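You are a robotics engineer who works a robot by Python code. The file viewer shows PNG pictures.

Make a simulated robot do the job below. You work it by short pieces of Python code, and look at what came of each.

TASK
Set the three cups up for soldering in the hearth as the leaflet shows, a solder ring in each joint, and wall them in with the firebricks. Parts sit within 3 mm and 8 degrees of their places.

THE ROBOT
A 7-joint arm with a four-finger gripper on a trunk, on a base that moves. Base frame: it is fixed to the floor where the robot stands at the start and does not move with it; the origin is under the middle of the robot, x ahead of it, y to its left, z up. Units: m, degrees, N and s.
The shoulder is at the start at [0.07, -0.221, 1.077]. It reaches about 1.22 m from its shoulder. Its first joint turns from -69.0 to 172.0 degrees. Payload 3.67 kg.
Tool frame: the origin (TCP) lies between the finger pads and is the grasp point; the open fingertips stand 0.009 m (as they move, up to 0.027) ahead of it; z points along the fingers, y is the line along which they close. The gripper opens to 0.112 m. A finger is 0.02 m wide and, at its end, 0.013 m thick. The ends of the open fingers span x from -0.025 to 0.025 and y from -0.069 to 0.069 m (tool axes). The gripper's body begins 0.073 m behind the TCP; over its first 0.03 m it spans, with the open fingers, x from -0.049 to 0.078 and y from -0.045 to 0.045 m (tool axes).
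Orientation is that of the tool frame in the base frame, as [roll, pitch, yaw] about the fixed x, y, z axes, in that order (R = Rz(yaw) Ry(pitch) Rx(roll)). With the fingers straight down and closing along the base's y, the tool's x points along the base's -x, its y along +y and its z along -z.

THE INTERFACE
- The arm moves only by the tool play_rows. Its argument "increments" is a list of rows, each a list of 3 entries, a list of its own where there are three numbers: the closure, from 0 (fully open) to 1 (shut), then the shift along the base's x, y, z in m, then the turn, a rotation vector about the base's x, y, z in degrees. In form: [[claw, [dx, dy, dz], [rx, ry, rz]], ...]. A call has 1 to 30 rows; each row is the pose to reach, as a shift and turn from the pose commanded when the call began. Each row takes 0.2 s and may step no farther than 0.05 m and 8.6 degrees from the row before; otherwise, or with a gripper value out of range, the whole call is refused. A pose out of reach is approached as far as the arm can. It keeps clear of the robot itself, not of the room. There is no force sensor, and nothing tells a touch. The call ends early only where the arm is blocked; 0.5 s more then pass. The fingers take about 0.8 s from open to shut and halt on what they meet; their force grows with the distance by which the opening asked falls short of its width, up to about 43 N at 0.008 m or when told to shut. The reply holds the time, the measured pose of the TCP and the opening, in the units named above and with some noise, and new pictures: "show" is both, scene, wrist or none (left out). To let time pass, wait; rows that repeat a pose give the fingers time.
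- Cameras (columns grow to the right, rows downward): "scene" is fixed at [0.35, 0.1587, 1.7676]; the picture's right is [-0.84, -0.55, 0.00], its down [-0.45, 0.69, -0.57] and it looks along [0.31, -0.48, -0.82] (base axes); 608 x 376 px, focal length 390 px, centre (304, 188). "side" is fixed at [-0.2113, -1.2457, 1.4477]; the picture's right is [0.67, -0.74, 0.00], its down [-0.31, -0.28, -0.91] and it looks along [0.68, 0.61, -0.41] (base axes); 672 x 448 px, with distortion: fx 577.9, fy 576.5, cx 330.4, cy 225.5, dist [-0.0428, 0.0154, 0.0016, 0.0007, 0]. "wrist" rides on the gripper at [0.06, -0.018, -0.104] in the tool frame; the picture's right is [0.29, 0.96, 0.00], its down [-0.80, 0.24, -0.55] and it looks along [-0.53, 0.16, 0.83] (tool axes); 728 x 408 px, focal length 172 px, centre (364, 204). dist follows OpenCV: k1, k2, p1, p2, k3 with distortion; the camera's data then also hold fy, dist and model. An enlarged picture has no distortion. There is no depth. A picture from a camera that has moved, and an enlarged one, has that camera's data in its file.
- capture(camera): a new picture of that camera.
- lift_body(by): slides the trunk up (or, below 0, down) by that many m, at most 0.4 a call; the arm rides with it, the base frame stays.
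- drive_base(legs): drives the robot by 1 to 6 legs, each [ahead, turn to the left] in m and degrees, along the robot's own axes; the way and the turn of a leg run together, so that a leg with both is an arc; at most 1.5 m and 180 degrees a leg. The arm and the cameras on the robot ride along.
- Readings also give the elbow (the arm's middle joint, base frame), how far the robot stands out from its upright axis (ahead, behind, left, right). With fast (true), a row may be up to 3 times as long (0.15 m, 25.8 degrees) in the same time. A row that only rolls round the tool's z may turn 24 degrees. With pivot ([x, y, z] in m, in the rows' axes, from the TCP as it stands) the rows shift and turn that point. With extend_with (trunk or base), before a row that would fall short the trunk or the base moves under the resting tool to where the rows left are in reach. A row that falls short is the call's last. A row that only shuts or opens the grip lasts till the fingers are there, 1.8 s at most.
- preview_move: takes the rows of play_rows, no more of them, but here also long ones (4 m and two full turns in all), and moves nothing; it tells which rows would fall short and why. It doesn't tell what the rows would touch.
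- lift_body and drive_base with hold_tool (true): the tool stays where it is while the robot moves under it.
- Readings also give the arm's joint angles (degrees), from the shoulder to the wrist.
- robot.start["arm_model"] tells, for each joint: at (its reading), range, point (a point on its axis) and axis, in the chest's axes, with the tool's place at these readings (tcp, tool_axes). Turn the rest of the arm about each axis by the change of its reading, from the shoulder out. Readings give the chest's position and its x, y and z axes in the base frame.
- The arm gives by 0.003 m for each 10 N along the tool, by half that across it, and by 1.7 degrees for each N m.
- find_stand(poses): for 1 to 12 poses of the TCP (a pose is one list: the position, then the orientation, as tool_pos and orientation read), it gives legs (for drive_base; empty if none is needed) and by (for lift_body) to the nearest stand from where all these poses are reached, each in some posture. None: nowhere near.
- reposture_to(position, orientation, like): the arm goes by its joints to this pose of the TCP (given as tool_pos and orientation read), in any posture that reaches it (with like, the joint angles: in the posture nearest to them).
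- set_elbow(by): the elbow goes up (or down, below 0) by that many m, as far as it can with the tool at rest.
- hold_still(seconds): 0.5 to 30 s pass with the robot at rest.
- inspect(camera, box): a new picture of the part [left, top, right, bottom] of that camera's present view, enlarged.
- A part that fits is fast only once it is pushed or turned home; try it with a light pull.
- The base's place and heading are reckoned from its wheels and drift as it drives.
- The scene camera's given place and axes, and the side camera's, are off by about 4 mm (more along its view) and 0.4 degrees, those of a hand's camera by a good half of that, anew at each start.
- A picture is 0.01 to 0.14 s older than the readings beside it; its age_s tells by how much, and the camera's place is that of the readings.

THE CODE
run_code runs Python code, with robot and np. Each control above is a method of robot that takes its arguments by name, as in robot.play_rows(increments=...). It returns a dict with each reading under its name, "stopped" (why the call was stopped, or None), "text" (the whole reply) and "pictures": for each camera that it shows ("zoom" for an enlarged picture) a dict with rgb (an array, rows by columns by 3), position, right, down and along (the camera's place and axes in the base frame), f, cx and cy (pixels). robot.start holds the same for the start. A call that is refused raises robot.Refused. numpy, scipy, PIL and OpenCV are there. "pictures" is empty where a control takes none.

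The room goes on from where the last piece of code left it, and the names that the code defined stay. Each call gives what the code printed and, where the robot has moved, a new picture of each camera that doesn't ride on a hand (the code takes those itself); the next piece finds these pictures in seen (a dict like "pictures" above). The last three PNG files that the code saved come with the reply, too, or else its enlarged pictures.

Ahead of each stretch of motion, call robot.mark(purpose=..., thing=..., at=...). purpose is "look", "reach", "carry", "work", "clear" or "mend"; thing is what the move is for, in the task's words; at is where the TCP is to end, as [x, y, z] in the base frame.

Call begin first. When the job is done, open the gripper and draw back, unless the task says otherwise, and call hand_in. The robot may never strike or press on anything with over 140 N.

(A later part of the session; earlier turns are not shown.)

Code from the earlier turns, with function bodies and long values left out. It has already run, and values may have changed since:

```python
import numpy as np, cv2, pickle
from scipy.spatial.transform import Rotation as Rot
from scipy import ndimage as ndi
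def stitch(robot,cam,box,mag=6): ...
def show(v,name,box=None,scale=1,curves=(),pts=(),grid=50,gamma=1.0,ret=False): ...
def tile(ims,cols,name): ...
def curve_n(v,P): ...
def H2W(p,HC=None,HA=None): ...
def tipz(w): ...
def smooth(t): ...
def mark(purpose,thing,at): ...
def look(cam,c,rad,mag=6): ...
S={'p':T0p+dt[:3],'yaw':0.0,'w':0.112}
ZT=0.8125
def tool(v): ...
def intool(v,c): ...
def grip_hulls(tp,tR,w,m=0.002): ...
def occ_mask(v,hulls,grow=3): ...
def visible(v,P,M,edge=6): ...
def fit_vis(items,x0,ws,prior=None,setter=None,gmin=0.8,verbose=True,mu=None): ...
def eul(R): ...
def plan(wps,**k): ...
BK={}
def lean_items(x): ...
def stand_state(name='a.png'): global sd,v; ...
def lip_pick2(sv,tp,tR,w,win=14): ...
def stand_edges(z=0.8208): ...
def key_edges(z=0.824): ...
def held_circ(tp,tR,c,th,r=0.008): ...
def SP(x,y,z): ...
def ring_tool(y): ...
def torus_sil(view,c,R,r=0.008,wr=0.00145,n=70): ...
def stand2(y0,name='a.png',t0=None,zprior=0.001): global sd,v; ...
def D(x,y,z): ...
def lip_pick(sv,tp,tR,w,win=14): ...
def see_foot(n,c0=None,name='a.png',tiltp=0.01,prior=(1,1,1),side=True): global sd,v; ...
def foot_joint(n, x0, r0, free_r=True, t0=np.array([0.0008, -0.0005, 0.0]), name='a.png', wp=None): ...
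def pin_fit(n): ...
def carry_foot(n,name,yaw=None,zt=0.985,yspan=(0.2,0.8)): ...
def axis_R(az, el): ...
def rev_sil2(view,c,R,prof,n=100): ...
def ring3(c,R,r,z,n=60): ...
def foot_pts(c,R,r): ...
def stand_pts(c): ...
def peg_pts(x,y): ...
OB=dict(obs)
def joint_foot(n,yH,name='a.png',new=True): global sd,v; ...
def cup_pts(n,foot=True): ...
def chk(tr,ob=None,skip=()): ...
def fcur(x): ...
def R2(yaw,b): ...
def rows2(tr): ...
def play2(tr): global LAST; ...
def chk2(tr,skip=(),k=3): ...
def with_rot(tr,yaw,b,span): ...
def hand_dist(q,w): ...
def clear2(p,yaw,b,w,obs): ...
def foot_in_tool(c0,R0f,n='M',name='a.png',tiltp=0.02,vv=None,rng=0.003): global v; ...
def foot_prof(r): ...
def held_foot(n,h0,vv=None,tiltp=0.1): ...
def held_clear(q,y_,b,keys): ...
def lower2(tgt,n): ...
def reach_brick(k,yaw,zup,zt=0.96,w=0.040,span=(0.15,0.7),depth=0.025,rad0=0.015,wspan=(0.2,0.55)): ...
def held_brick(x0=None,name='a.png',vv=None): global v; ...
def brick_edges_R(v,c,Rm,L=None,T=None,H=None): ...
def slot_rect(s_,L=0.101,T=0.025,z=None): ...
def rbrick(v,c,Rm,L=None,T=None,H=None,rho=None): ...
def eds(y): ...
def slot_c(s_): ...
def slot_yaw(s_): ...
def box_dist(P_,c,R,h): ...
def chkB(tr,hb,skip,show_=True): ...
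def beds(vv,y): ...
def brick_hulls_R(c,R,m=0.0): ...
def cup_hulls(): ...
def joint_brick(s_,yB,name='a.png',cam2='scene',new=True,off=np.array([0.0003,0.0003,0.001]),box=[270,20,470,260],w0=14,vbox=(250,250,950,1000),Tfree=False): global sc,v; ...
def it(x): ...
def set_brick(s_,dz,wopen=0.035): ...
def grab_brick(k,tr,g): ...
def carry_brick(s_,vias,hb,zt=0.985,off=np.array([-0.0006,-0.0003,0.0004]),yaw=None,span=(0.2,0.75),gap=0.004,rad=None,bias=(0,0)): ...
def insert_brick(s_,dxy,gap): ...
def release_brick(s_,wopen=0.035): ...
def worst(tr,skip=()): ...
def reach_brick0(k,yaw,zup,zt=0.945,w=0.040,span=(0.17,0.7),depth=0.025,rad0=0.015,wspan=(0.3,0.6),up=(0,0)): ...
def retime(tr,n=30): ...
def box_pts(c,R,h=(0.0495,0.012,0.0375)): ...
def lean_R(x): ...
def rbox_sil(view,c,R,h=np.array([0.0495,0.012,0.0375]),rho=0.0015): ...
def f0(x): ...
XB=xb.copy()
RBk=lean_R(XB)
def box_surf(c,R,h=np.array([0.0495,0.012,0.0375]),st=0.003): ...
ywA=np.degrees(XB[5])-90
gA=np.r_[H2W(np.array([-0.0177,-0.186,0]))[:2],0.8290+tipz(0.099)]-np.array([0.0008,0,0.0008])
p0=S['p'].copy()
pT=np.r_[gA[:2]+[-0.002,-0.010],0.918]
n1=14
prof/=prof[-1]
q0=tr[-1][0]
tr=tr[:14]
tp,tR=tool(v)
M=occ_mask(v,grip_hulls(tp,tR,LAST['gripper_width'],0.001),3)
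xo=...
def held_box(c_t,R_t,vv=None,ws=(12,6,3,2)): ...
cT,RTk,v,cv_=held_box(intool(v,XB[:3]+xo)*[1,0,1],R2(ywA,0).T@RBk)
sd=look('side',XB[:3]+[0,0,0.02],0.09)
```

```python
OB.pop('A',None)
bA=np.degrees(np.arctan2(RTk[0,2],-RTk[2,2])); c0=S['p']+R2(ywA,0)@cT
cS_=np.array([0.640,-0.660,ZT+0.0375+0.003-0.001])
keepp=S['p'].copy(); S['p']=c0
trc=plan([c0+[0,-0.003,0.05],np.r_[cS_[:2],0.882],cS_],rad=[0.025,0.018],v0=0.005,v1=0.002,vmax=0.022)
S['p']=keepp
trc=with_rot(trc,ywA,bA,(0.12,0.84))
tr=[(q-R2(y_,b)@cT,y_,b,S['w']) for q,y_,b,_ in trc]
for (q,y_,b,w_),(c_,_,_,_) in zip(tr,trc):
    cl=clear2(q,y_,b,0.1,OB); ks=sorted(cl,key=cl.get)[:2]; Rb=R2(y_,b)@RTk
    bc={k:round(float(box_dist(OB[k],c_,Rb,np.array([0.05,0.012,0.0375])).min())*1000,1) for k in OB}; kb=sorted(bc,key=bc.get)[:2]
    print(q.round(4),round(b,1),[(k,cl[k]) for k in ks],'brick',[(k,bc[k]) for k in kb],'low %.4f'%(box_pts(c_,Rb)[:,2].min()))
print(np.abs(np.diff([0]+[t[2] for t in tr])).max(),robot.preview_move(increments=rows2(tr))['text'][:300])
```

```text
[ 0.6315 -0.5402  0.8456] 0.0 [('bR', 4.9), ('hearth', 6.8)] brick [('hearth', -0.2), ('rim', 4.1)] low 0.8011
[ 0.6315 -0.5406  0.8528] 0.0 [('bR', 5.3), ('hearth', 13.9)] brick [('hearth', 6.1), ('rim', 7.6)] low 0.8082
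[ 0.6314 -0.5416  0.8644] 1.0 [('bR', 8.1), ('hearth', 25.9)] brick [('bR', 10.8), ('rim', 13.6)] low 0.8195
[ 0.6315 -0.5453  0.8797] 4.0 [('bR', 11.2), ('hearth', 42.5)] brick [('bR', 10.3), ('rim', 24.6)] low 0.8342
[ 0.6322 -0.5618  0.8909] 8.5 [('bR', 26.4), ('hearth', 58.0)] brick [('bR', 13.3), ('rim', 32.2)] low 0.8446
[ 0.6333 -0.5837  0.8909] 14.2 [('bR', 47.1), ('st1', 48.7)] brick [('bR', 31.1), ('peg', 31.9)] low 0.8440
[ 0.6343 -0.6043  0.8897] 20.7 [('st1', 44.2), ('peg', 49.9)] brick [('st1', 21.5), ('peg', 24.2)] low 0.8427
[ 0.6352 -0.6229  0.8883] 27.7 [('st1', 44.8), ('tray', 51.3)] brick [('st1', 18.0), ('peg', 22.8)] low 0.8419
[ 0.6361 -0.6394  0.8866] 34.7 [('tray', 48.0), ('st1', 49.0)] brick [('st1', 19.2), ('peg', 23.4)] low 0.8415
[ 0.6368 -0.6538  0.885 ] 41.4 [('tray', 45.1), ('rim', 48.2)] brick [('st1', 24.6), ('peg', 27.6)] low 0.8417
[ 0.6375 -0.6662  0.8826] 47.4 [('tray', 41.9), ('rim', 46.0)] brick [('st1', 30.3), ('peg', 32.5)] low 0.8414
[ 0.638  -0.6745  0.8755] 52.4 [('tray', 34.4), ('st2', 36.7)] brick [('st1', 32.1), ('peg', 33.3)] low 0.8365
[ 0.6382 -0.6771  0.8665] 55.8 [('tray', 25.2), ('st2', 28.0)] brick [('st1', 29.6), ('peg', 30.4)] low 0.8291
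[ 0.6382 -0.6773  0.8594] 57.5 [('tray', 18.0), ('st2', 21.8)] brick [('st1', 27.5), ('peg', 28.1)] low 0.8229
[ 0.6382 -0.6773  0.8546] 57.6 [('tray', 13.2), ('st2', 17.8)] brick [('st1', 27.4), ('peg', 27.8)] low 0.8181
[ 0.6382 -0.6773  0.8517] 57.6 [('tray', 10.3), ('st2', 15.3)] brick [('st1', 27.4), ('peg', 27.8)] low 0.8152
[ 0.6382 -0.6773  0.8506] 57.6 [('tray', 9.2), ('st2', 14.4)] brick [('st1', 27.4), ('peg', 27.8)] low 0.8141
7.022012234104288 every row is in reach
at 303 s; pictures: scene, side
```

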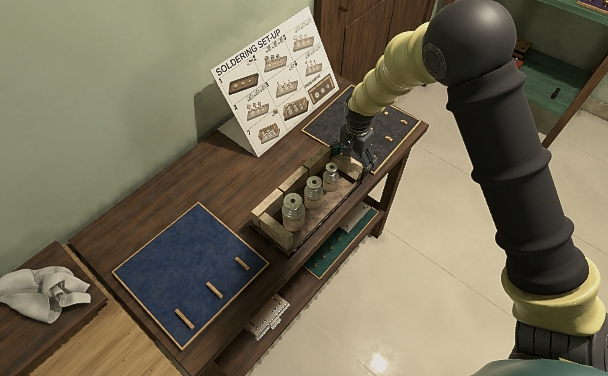

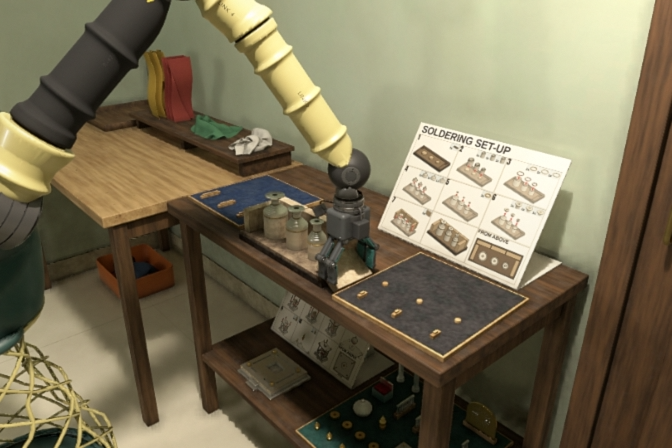

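```python
mark('mend','firebrick',tr[-1][0]-[0,0,0.003])
play2(tr)
print(LAST['gripper_width'])
cT,RTk,v,cv_=held_box(cT,RTk)
sd=look('side',cS_,0.1)
Rt=R2(S['yaw'],S['b']); cw=S['p']+[0.0005,0,0.001]+Rt@cT; Rw_=Rt@RTk
Msd=occ_mask(sd,grip_hulls(S['p'],Rt,0.1,0.003)+[np.array([S['p']+Rt@np.array([a,b,z]) for a in (-0.055,0.1) for b in (-0.05,0.05) for z in (-0.07,-0.3)])],3)
tile([show(v,None,ret=True,scale=0.5,curves=cv_),show(sd,None,ret=True,scale=1.5,curves=rbox_sil(sd,cw,Rw_))],2,'a.png')
print(cw,Rw_[:,2])
```

```text
t 307.7 rows 17 cmd [ 0.6382 -0.6773  0.8506] yaw -97.3 b 57.6 w 0.0880 | meas-cmd mm [2.  0.1 0.4] rot err [-0.1 -0.1  0.3] w 0.1002 J [135.1, 51.7, -18.3, 73.2, 24.1, -85.1, 40.6] elbow [0.3167, -0.6385, 1.2742]
0.1002
fit [ 0.0002  0.0001 -0.0003  0.0061  0.0039  0.0048] mad 0.01 n 156
brick centre in tool [ 0.0108 -0.0003  0.0136] height axis in tool [ 0.842 -0.001 -0.539] angle 57.4 w 0.1002
[ 0.6406 -0.6602  0.8534] [-0.0015 -0.0037  1.    ]
at 308 s; pictures: scene, side, a.png
```

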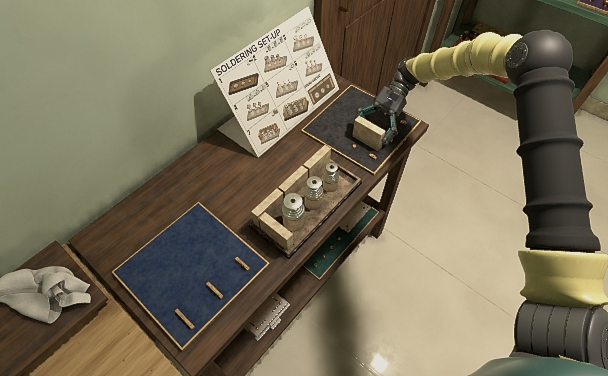

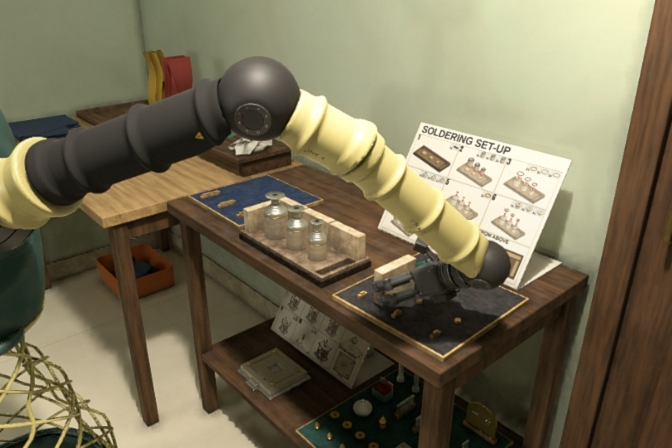

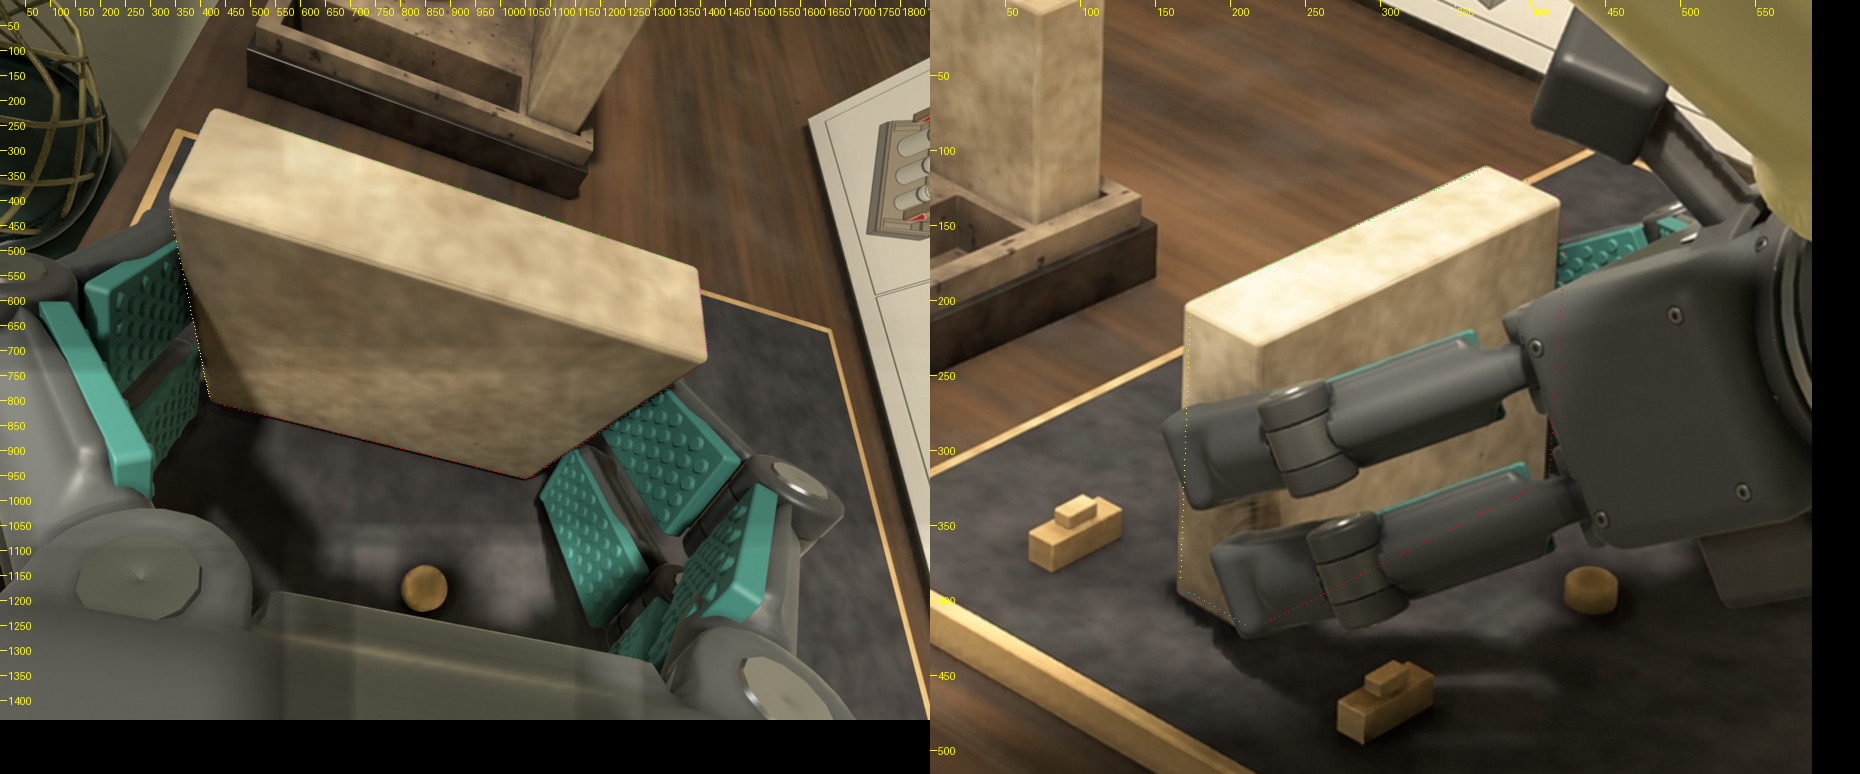

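```python
p0=S['p'].copy(); mark('mend','firebrick',p0-[0,0,0.0034])
play2([(p0-[0,0,0.0034*a],ywA,S['b'],0.088) for a in (0.45,0.85,1.0)]+[(p0-[0,0,0.0034],ywA,S['b'],0.112)])
sd=look('side',cS_,0.1); sc=look('scene',cS_,0.1)
Rt=R2(S['yaw'],S['b']); hh=grip_hulls(S['p'],Rt,0.112,0.003)+[np.array([S['p']+Rt@np.array([a,b,z]) for a in (-0.055,0.1) for b in (-0.05,0.05) for z in (-0.07,-0.3)])]
Msd=occ_mask(sd,hh,3); Msc=occ_mask(sc,grip_hulls(S['p'],Rt,0.112,0.001),1)
def it(x):
    R=Rot.from_euler('z',x[2]).as_matrix(); c=np.r_[x[:2],ZT+0.0375]
    return [(a,e,'edge',m) for a,m in ((sd,Msd),(sc,Msc)) for e in rbox_sil(a,c,R)]
xa=fit_vis(it,[0.640,-0.660,np.radians(ywA+90)],(6,3,2),gmin=0.5); print(xa[:2],np.degrees(xa[2]))
BK['A']=np.r_[xa[:2],0.8878,xa[2]]; RA=Rot.from_euler('z',xa[2]).as_matrix(); OB['A']=box_surf(np.r_[xa[:2],ZT+0.0375],RA)
tile([show(sd,None,ret=True,scale=1.4,curves=rbox_sil(sd,np.r_[xa[:2],ZT+0.0375],RA)),show(sc,None,ret=True,scale=1.8,curves=rbox_sil(sc,np.r_[xa[:2],ZT+0.0375],RA))],2,'a.png')
g=np.r_[xa[:2],0.8878-0.027+tipz(0.024)]-np.array([0.0005,0,0.0008]); ywG=np.degrees(xa[2])
p0=S['p'].copy(); hd=R2(ywA,0)[:,0]
key_t=np.array([0,2,5,9,14,18,21,25.]); 
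key_p=np.array([p0,p0-0.007*hd+[0,0,0.012],p0-0.026*hd+[0,0,0.058],p0-0.022*hd+[0,0,0.088],np.r_[g[:2]-0.01*hd[:2],0.94],np.r_[g[:2],0.927],np.r_[g[:2],0.902],g])
from scipy.interpolate import PchipInterpolator as PI
tt=np.arange(1,26); P_=PI(key_t,key_p)(tt); P_[-2]=g+[0,0,0.0012]; P_[-3]=g+[0,0,0.004]; P_[-4]=g+[0,0,0.009]; P_[-5]=g+[0,0,0.016]
b_=PI([0,1,3,12,15,25],[S['b'],S['b'],50,5,0,0])(tt); y_=PI([0,5,7,16,19,25],[ywA,ywA,ywA+7,ywG-13,ywG,ywG])(tt); w_=np.interp(tt,[0,8,14,25],[0.112,0.112,0.040,0.040])
tr=[(q,a,b,round(float(w),4)) for q,a,b,w in zip(P_,y_,b_,w_)]
Rs=[R2(S['yaw'],S['b'])]+[R2(a,b) for _,a,b,_ in tr]; print(np.round([np.degrees(Rot.from_matrix(Rs[i+1]@Rs[i].T).magnitude()) for i in range(len(tr))],1))
chk2(tr,k=2); print(robot.preview_move(increments=rows2(tr))['text'][:300])
```

```text
t 309.8 rows 4 cmd [ 0.6382 -0.6773  0.8472] yaw -97.3 b 57.6 w 0.1120 | meas-cmd mm [0.7 0.7 4. ] rot err [0.2 0.1 0.1] w 0.112 J [135.8, 51.2, -18.7, 74.2, 24.2, -84.5, 40.9] elbow [0.3162, -0.6348, 1.2783]
fit [ 0.6406 -0.6603 -0.1277] mad 0.25 n 242
[ 0.6406 -0.6603] -7.314929938075371
[0.  2.8 4.9 4.6 5.3 6.2 7.5 8.  8.9 9.5 9.8 9.7 9.4 8.7 7.6 6.2 5.7 5.1 2.2 0.  0.  0.  0.  0.  0. ]
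[ 0.6378 -0.6803  0.8516] -97.3 57.6 0.112 [('A', 6.2), ('tray', 13.2)]
[ 0.6373 -0.6842  0.8592] -97.3 54.9 0.112 [('A', 6.2), ('st2', 18.2)]
[ 0.6364 -0.6911  0.8725] -97.3 50.0 0.112 [('A', 6.2), ('st2', 25.3)]
[ 0.6354 -0.6992  0.8906] -97.3 45.4 0.112 [('A', 14.0), ('st2', 42.6)]
[ 0.6349 -0.7031  0.9052] -97.3 40.0 0.112 [('A', 25.4), ('st2', 58.4)]
[ 0.6349 -0.7028  0.9153] -95.0 34.3 0.112 [('A', 30.6), ('st2', 70.2)]
[ 0.635  -0.7019  0.9244] -90.3 28.3 0.112 [('A', 35.0), ('st2', 81.7)]
[ 0.6352 -0.7007  0.9314] -84.9 22.5 0.112 [('A', 38.5), ('st2', 91.5)]
[ 0.6354 -0.6991  0.9352] -77.9 16.9 0.1 [('A', 33.8), ('st2', 92.5)]
[ 0.6358 -0.6956  0.9368] -69.8 12.0 0.088 [('A', 29.2), ('st2', 92.7)]
[ 0.6365 -0.6894  0.9381] -60.9 8.0 0.076 [('A', 26.3), ('st2', 92.2)]
[ 0.6374 -0.6821  0.9391] -51.7 5.0 0.064 [('A', 25.6), ('st2', 91.9)]
[ 0.6383 -0.6751  0.9398] -42.6 2.7 0.052 [('A', 25.6), ('st2', 91.7)]
[ 0.6389 -0.6702  0.94  ] -34.0 0.8 0.04 [('A', 25.8), ('st2', 92.1)]
[ 0.6393 -0.6667  0.9389] -26.5 0.0 0.04 [('A', 25.0), ('st2', 90.7)]
[ 0.6397 -0.6636  0.9359] -20.3 0.0 0.04 [('A', 22.1), ('st2', 88.1)]
[ 0.64   -0.6612  0.9317] -14.6 0.0 0.04 [('A', 18.3), ('st2', 84.3)]
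[ 0.6401 -0.6603  0.927 ] -9.5 0.0 0.04 [('A', 14.9), ('st2', 80.1)]
[ 0.6401 -0.6603  0.9196] -7.3 0.0 0.04 [('A', 9.8), ('st1', 72.9)]
[ 0.6401 -0.6603  0.9098] -7.3 0.0 0.04 [('A', 7.9), ('st1', 63.7)]
[ 0.6401 -0.6603  0.9024] -7.3 0.0 0.04 [('A', 7.9), ('peg', 56.5)]
[ 0.6401 -0.6603  0.8954] -7.3 0.0 0.04 [('A', 7.9), ('peg', 49.6)]
[ 0.6401 -0.6603  0.8904] -7.3 0.0 0.04 [('A', 7.9), ('peg', 44.6)]
[ 0.6401 -0.6603  0.8876] -7.3 0.0 0.04 [('A', 7.9), ('peg', 41.8)]
[ 0.6401 -0.6603  0.8864] -7.3 0.0 0.04 [('A', 7.9), ('peg', 40.6)]
every row is in reach
at 310 s; pictures: scene, side, a.png
```

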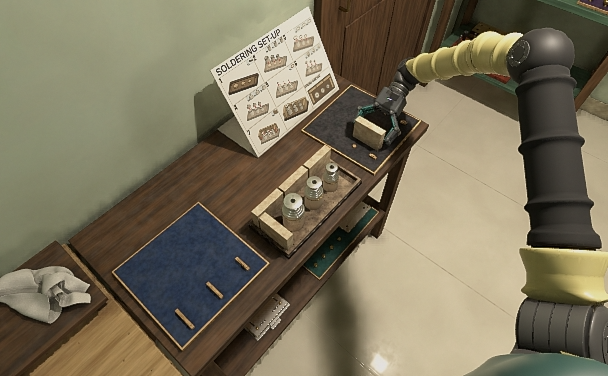

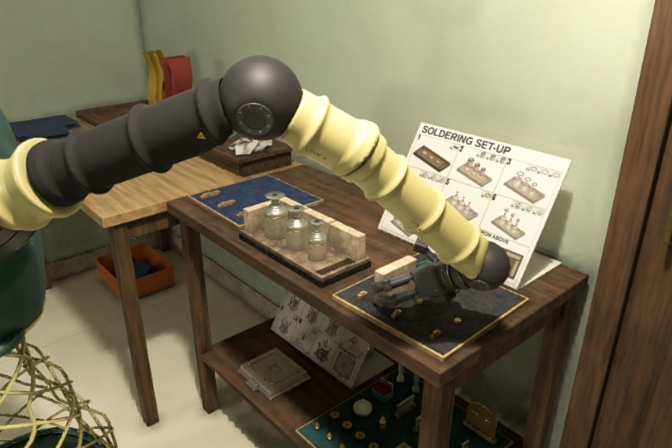

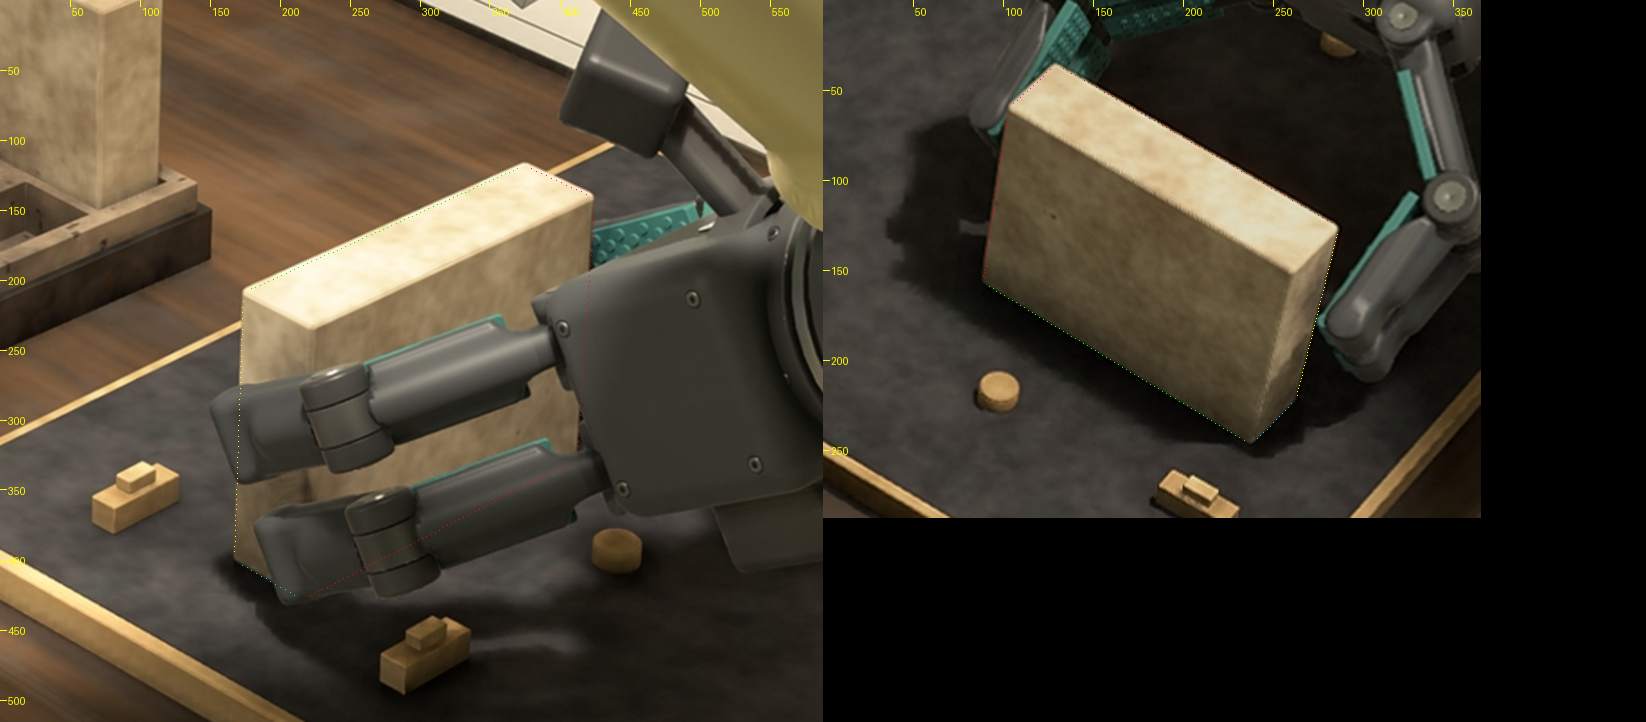

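```python
tt=np.linspace(0,25,30)[1:]
P_=PI([0,2,5,9,14,18,20,22,23.5,25],np.array([p0,p0-0.007*hd+[0,0,0.012],p0-0.026*hd+[0,0,0.058],p0-0.022*hd+[0,0,0.088],np.r_[g[:2]-0.01*hd[:2],0.942],np.r_[g[:2],0.932],np.r_[g[:2],0.916],g+[0,0,0.012],g+[0,0,0.003],g]))(tt)
b_=PI([0,1,3,12,15,25],[S['b'],S['b'],50,5,0,0])(tt); y_=PI([0,4.5,6.5,16,19,25],[ywA,ywA,ywA+7,ywG-11,ywG,ywG])(tt); w_=np.interp(tt,[0,8,14,25],[0.112,0.112,0.040,0.040])
w_=np.array([w if (abs(w-0.112)>0.004 or w==0.112) else 0.112 for w in w_]); w_[np.abs(w_-0.040)<0.004]=0.040
tr=[(q,float(a),float(b),round(float(w),4)) for q,a,b,w in zip(P_,y_,b_,w_)]
Rs=[R2(S['yaw'],S['b'])]+[R2(a,b) for _,a,b,_ in tr]; st_=np.array([np.degrees(Rot.from_matrix(Rs[i+1]@Rs[i].T).magnitude()) for i in range(len(tr))]); print(st_.round(1)); assert st_.max()<8.55
wv=worst(tr); print(wv); assert min(wv.values())>5
assert 'every row is in reach' in robot.preview_move(increments=rows2(tr))['text']
mk=mark
def mark(p_,t_,a_): return mk('mend' if p_=='reach' else p_,t_,a_)
yB=grab_brick('A',tr,g)
mark=mk
yB[2]=g[2]+0.0003-0.8878
tr,tgt=carry_brick('sR',[],yB,span=(0.15,0.55),bias=(-0.009,-0.006),off=np.array([0.0010,-0.0003,0.0008]),zt=0.922,rad=[0.018,0.012])
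chkB(tr,yB,('A',)); print(len(tr))
```

```text
[0.  1.6 4.1 3.9 4.2 4.9 6.2 6.6 7.2 7.8 8.3 8.5 8.4 8.2 7.8 7.3 6.4 5.4 4.3 4.2 3.4 1.5 0.  0.  0.  0.  0.  0.  0. ]
{'st2': 13.6, 'rim': 19.2, 'A': 6.2, 'tray': 12.4}
t 316.9 rows 30 cmd [ 0.6401 -0.6603  0.8864] yaw -7.3 b 0.0 w 0.0145 | meas-cmd mm [1.4 0.6 1.7] rot err [0.4 0.  0.3] w 0.0241 J [150.7, 34.5, -21.3, 96.4, -23.2, -44.9, -12.8] elbow [0.3088, -0.5251, 1.4268]
held [ 0.0002 -0.0003 -0.0013] [ 0.78 -0.07  0.02] w 0.0241
[ 0.6401 -0.6603  0.8895] -7.3 [('peg', 45.3)] brick: [('hearth', 127.2), ('bR', 138.1)]
[ 0.6401 -0.6603  0.8981] -7.3 [('peg', 53.6)] brick: [('hearth', 127.2), ('bR', 138.1)]
[ 0.6401 -0.6591  0.9121] -7.3 [('st1', 66.8)] brick: [('hearth', 126.8), ('bR', 136.9)]
[ 0.6393 -0.6435  0.9214] -7.3 [('st1', 73.5)] brick: [('hearth', 113.1), ('bR', 121.6)]
[ 0.6382 -0.6205  0.9207] -7.4 [('st1', 72.1)] brick: [('hearth', 90.9), ('bR', 99.0)]
[ 0.6371 -0.5992  0.9201] -7.4 [('bR', 67.8)] brick: [('hearth', 70.6), ('bR', 78.1)]
[ 0.6362 -0.5798  0.9195] -7.5 [('bR', 51.8)] brick: [('hearth', 52.5), ('bR', 58.9)]
[ 0.6353 -0.5621  0.9189] -7.5 [('bR', 40.1)] brick: [('hearth', 37.0), ('bR', 41.8)]
[ 0.6346 -0.5463  0.9184] -7.5 [('bR', 34.3)] brick: [('hearth', 25.2), ('bR', 26.9)]
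[ 0.6339 -0.5324  0.918 ] -7.5 [('bR', 34.8)] brick: [('bR', 15.3), ('hearth', 19.7)]
[ 0.6333 -0.5203  0.9176] -7.5 [('bR', 36.8)] brick: [('bR', 11.3), ('hearth', 19.3)]
[ 0.633  -0.51    0.9169] -7.5 [('cS', 30.2)] brick: [('bR', 12.9), ('hearth', 18.6)]
[ 0.6345 -0.5026  0.9135] -7.5 [('cS', 22.0)] brick: [('bR', 12.4), ('hearth', 15.2)]
[ 0.6372 -0.4989  0.9087] -7.5 [('cS', 16.5)] brick: [('bR', 10.2), ('hearth', 10.4)]
[ 0.6395 -0.4973  0.9048] -7.5 [('cS', 13.5)] brick: [('hearth', 6.5), ('bR', 8.2)]
[ 0.6409 -0.4964  0.9024] -7.5 [('cS', 12.2)] brick: [('hearth', 4.1), ('bR', 6.9)]
[ 0.6414 -0.496   0.9015] -7.5 [('cS', 11.8)] brick: [('hearth', 3.2), ('bR', 6.4)]
17
at 317 s; pictures: scene, side, a.png
```

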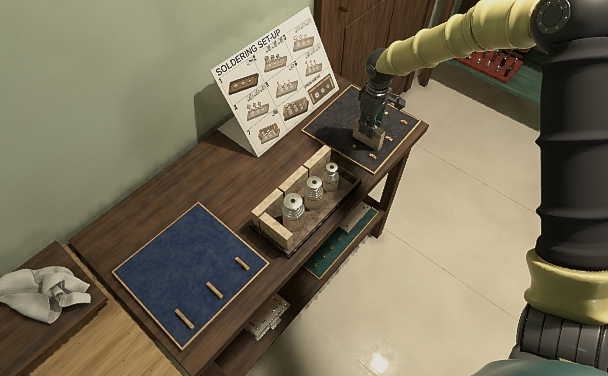

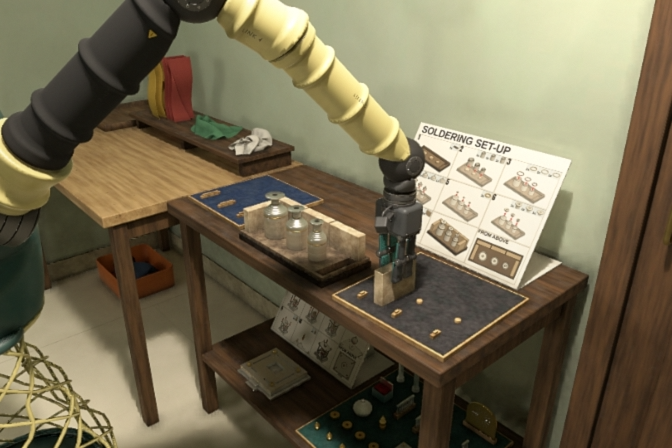

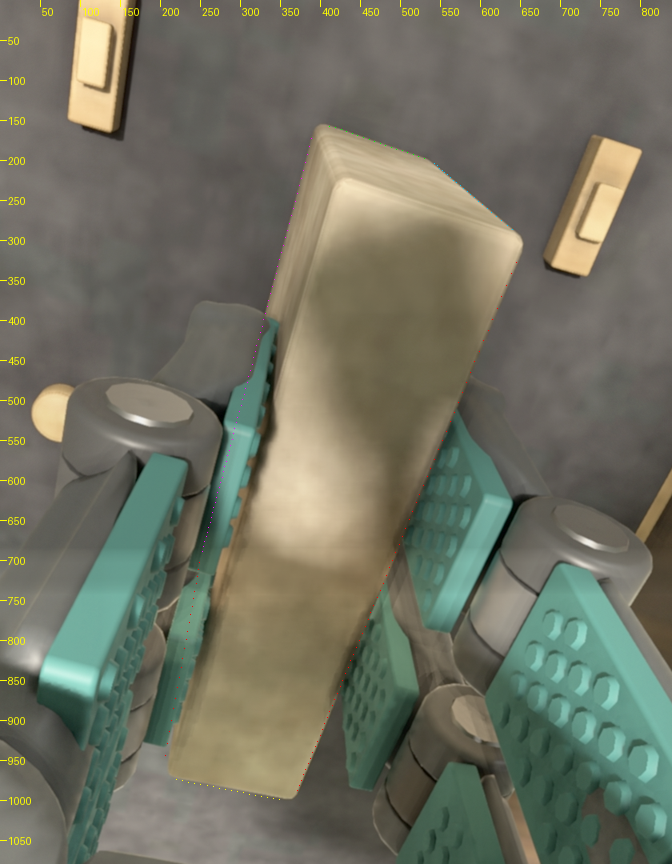

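```python
yB[3]=0.008
tr,tgt=carry_brick('sR',[],yB,span=(0.15,0.55),bias=(-0.009,-0.006),off=np.array([0.0010,0.0,0.0008]),zt=0.922,rad=[0.018,0.012])
assert 'every row is in reach' in robot.preview_move(increments=rows2(tr))['text']
mark('carry','firebrick',tgt-[0,0,0.0195])
play2(tr); OB.pop('A')
yB,d,ang,cR=joint_brick('sR',yB,off=np.array([0.001,0.0,0.001]),cam2='side')
```

```text
t 320.6 rows 17 cmd [ 0.6413 -0.4967  0.9015] yaw -7.5 b 0.0 w 0.0145 | meas-cmd mm [ 1.7  0.3 -1.1] rot err [ 0.   0.1 -0.2] w 0.0241 J [151.8, 22.6, -15.4, 109.7, -19.2, -38.1, -1.8] elbow [0.3263, -0.4293, 1.4802]
slot - brick bottom mm: world [ 1.3   0.26 -3.  ] along/across [1.26 0.43] yaw err 0.20 lean along/across [0.   0.93] held [ 0.0002 -0.0002 -0.0016] [ 0.8  -0.04 -0.03] tool-cmd [-0.1  0.3 -0.7] dT 0.0
at 321 s; pictures: scene, side, a.png
```

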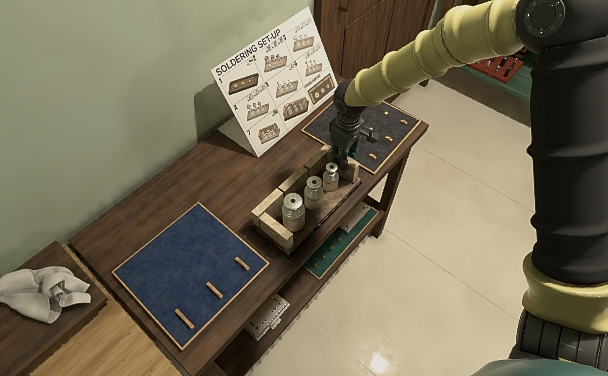

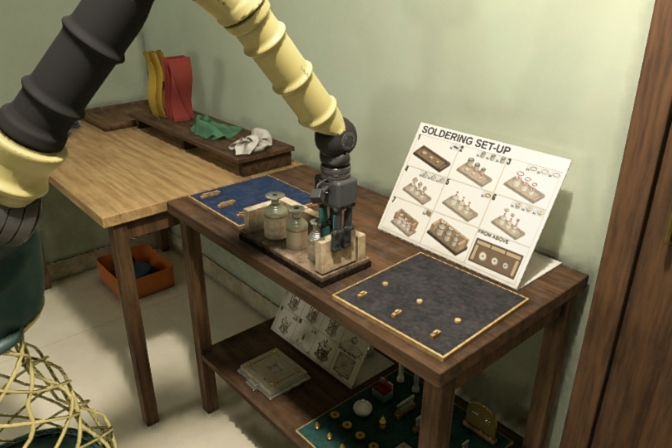

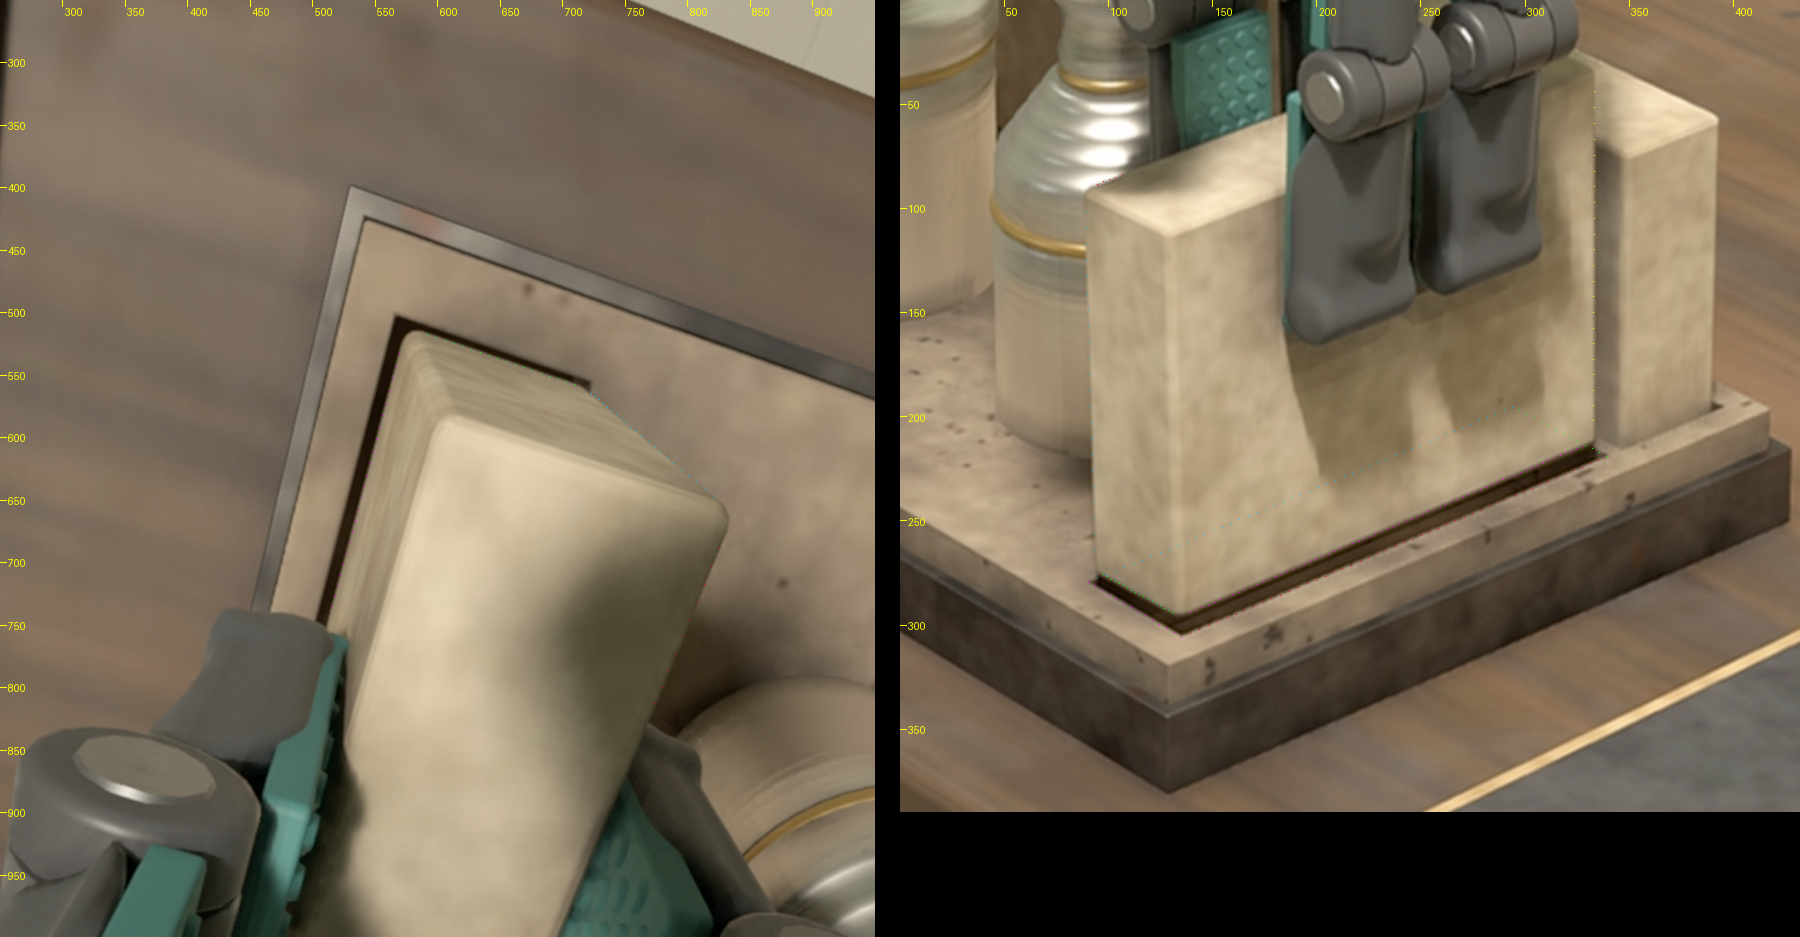

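```python
c,R=cR
for k,e in rbrick(v,c,R):
    if k.startswith('bot'):
        uv,nn=curve_n(v,e); Mg=occ_mask(v,grip_hulls(*tool(v),0.024,0.001),4); ok=visible(v,e,Mg)
        if ok.sum()<5: continue
        cu=v.proj(c-R[:,2]*0.075); nn=nn*np.sign(((uv-cu)*nn).sum(1))[:,None]
        s_=np.arange(-6,22,1.0); g_=v.rgb.mean(2)
        pr=np.mean([ndi.map_coordinates(g_,[(u[1]+s_*n_[1]-0.5),(u[0]+s_*n_[0]-0.5)],order=1) for u,n_ in zip(uv[ok][2:-2],nn[ok][2:-2])],0)
        dirw=(R[:,0] if 'x' in k else R[:,1]); mm=np.abs(((v.proj(e[ok]+dirw*0.001)-uv[ok])*nn[ok]).sum(1)).mean()
        dark=pr<(pr.min()+min(pr[0],pr[-1]))/2
        print(k,'px/mm %.2f'%mm,'gap px',dark.sum(),'= %.2f mm'%(dark.sum()/mm),pr.round().astype(int))
show(v,'a.png',box=(490,470,760,760),scale=3.5,gamma=0.7)
```

```text
botx+ px/mm 7.62 gap px 7 = 0.92 mm [99 97 94 93 93 86 65 32 11  7  7 11 26 44 58 67 73 76 78 79 80 81 81 81 81 82 82 83]
boty+ px/mm 6.44 gap px 11 = 1.71 mm [113 112 110 107 104  93  66  31  10   7   8   8   8   8   8  10  24  48  72  87  94  96  98  99 100 100 101 101]
at 321 s; pictures: a.png
```

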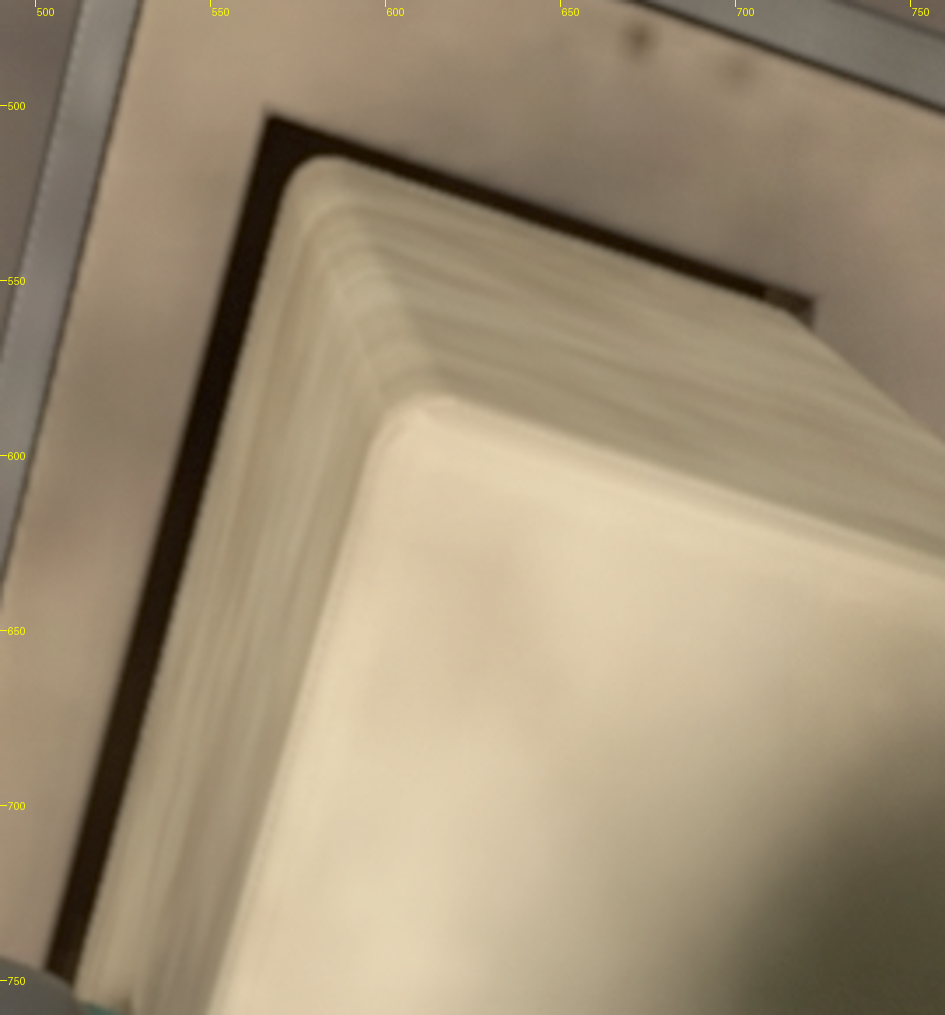

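```python
import inspect as _i
insert_brick('sR',np.array([0.0001,-0.0008]),0.0035)
print(LAST['tool_pos'],LAST['gripper_width'])
vs=stitch(robot,'side',[232,185,385,300])
vw=stitch(robot,'wrist',[270,20,470,260])
cexp=slot_c('sR')+[0,0,0.075-0.0155]; Rexp=Rot.from_euler('z',slot_yaw('sR'),degrees=True).as_matrix()
print(cexp)
a=show(vs,None,ret=True,scale=1000/vs.rgb.shape[1],curves=[e for k,e in rbrick(vs,cexp,Rexp)],gamma=0.8)
b=show(vw,None,ret=True,scale=800/vw.rgb.shape[1],gamma=0.7)
tile([a,b],2,'a.png')
```

```text
t 322.6 rows 9 cmd [ 0.6414 -0.4975  0.8828] yaw -7.5 b 0.0 w 0.0145 | meas-cmd mm [1.6 0.2 2.4] rot err [ 0.   0.1 -0.2] w 0.0241 J [150.3, 23.0, -15.3, 109.7, -19.3, -36.6, -1.8] elbow [0.3374, -0.4311, 1.4727]
[0.643, -0.4973, 0.8852] 0.0241
[ 0.6421 -0.4976  0.8839]
at 323 s; pictures: scene, side, a.png
```

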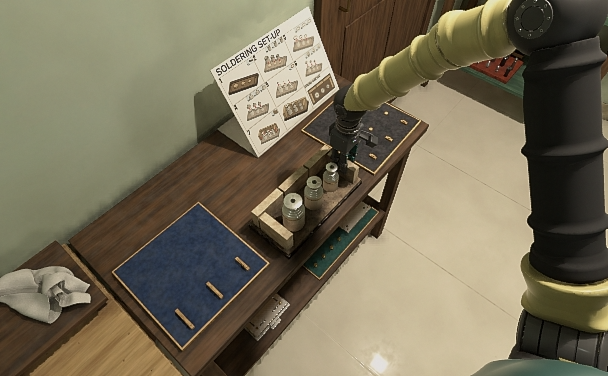

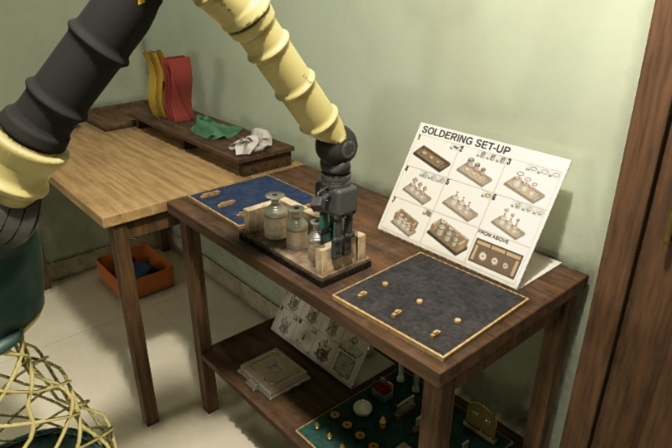

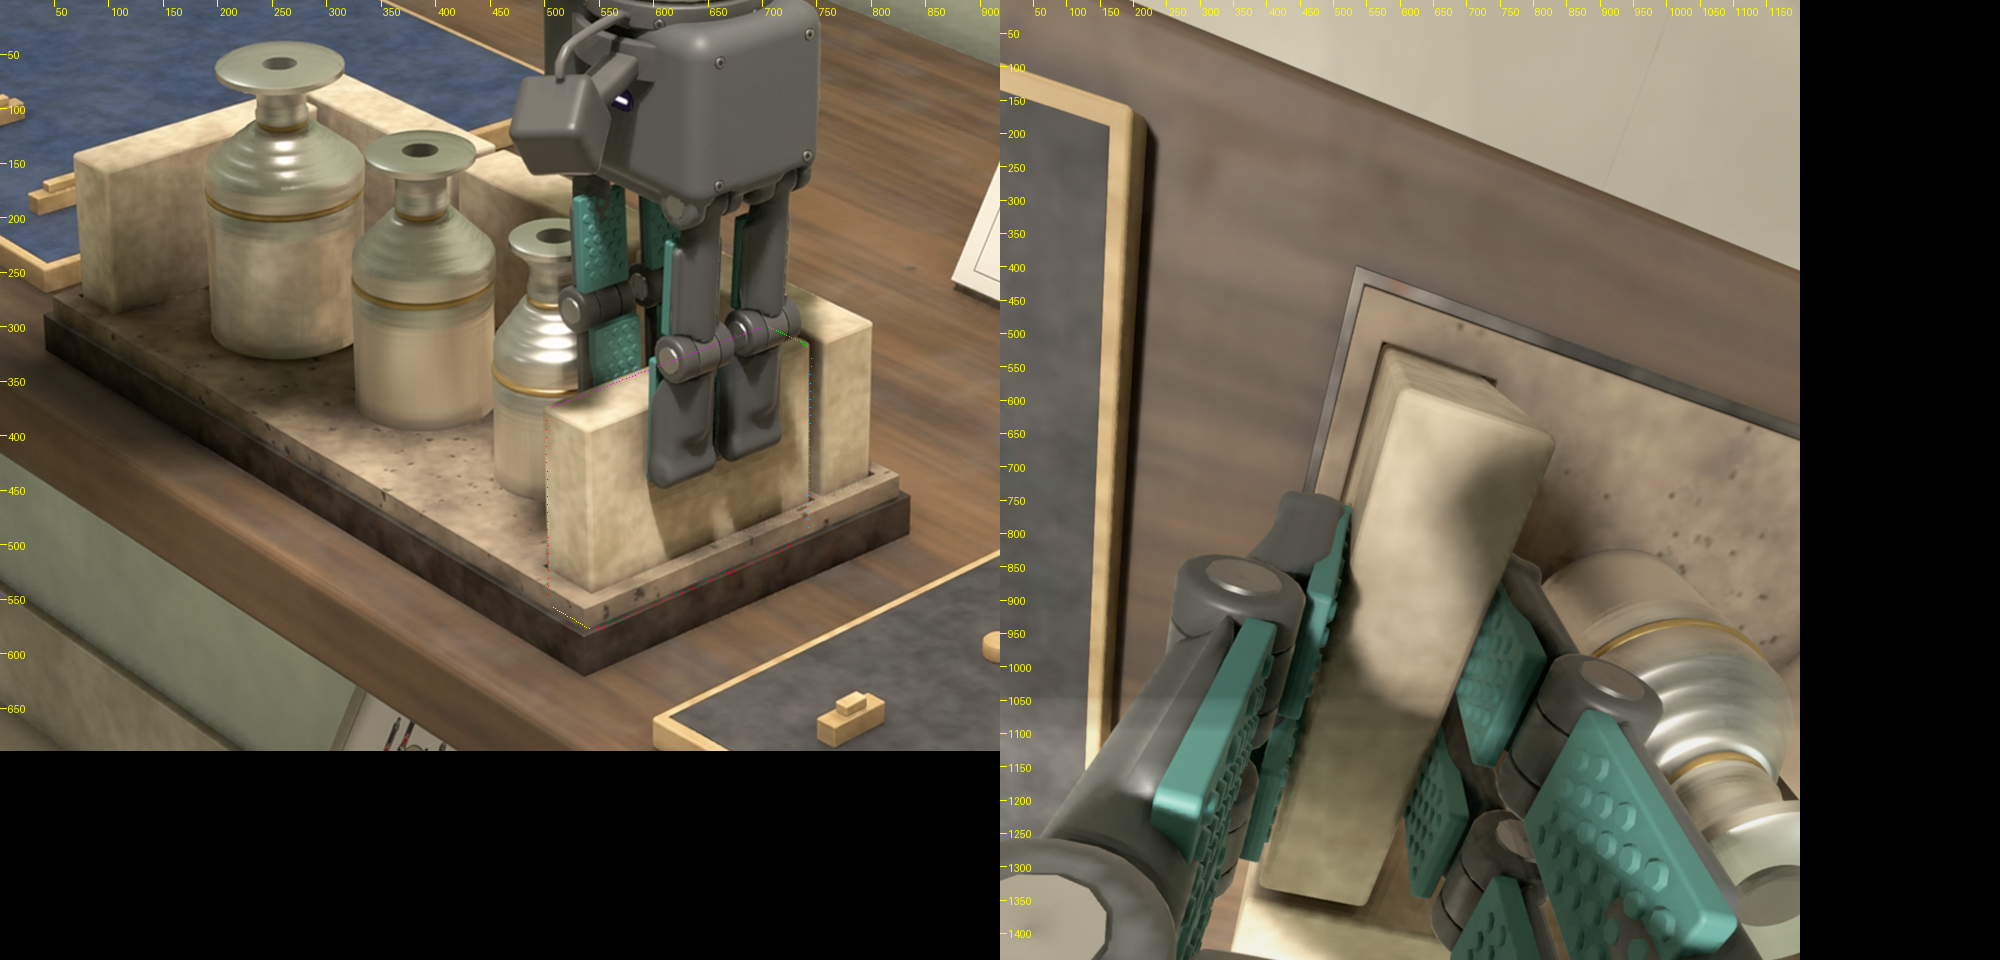

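```python
p0=S['p'].copy(); y0=S['yaw']
# straight up with the fingers a little open, then back towards the robot, opening on the way
tr=[]
zs=[0.004,0.014,0.030,0.052,0.078,0.104]
for dz in zs: tr.append((p0+[0,0,dz],y0,0.0,0.032))
pts=[(-0.004,-0.002,0.128,0.045),(-0.016,-0.008,0.149,0.062),(-0.036,-0.018,0.165,0.082),(-0.062,-0.030,0.176,0.100),(-0.089,-0.042,0.183,0.112),(-0.112,-0.052,0.187,0.112),(-0.127,-0.059,0.189,0.112),(-0.132,-0.061,0.190,0.112)]
for dx,dy,dz,w_ in pts: tr.append((p0+[dx,dy,dz],y0,0.0,w_))
chk2([(p0,y0,0.0,0.032)]+tr)
pv=robot.preview_move(increments=rows2(tr)); print(pv['text'][:400])
```

```text
[ 0.6414 -0.4975  0.8828] -7.5 0.0 0.032 [('cS', 9.3), ('bR', 31.0), ('hearth', 31.9)]
[ 0.6414 -0.4975  0.8868] -7.5 0.0 0.032 [('cS', 9.3), ('bR', 31.0), ('hearth', 35.9)]
[ 0.6414 -0.4975  0.8968] -7.5 0.0 0.032 [('cS', 9.3), ('bR', 31.0), ('hearth', 45.9)]
[ 0.6414 -0.4975  0.9128] -7.5 0.0 0.032 [('cS', 13.6), ('bR', 31.1), ('hearth', 61.9)]
[ 0.6414 -0.4975  0.9348] -7.5 0.0 0.032 [('cS', 15.5), ('bR', 39.4), ('bM', 74.1)]
[ 0.6414 -0.4975  0.9608] -7.5 0.0 0.032 [('cS', 23.8), ('bR', 59.2), ('bM', 86.2)]
[ 0.6414 -0.4975  0.9868] -7.5 0.0 0.032 [('cS', 46.7), ('bR', 82.4), ('cM', 93.9)]
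[ 0.6374 -0.4995  1.0108] -7.5 0.0 0.045 [('cS', 69.5), ('cM', 102.7), ('bR', 106.6)]
[ 0.6254 -0.5055  1.0318] -7.5 0.0 0.062 [('cS', 91.9), ('cM', 116.9), ('bR', 131.8)]
[ 0.6054 -0.5155  1.0478] -7.5 0.0 0.082 [('cS', 112.1), ('cM', 133.6), ('bR', 157.3)]
[ 0.5794 -0.5275  1.0588] -7.5 0.0 0.1 [('cS', 131.5), ('cM', 153.0), ('bR', 183.2)]
[ 0.5524 -0.5395  1.0658] -7.5 0.0 0.112 [('cS', 150.7), ('cM', 173.8), ('bR', 207.0)]
[ 0.5294 -0.5495  1.0698] -7.5 0.0 0.112 [('cS', 164.9), ('cM', 191.0), ('bR', 222.7)]
[ 0.5144 -0.5565  1.0718] -7.5 0.0 0.112 [('cS', 175.1), ('cM', 203.0), ('bR', 232.9)]
[ 0.5094 -0.5585  1.0728] -7.5 0.0 0.112 [('cS', 178.9), ('cM', 207.2), ('bR', 236.7)]
every row is in reach
at 323 s; pictures: scene, side
```

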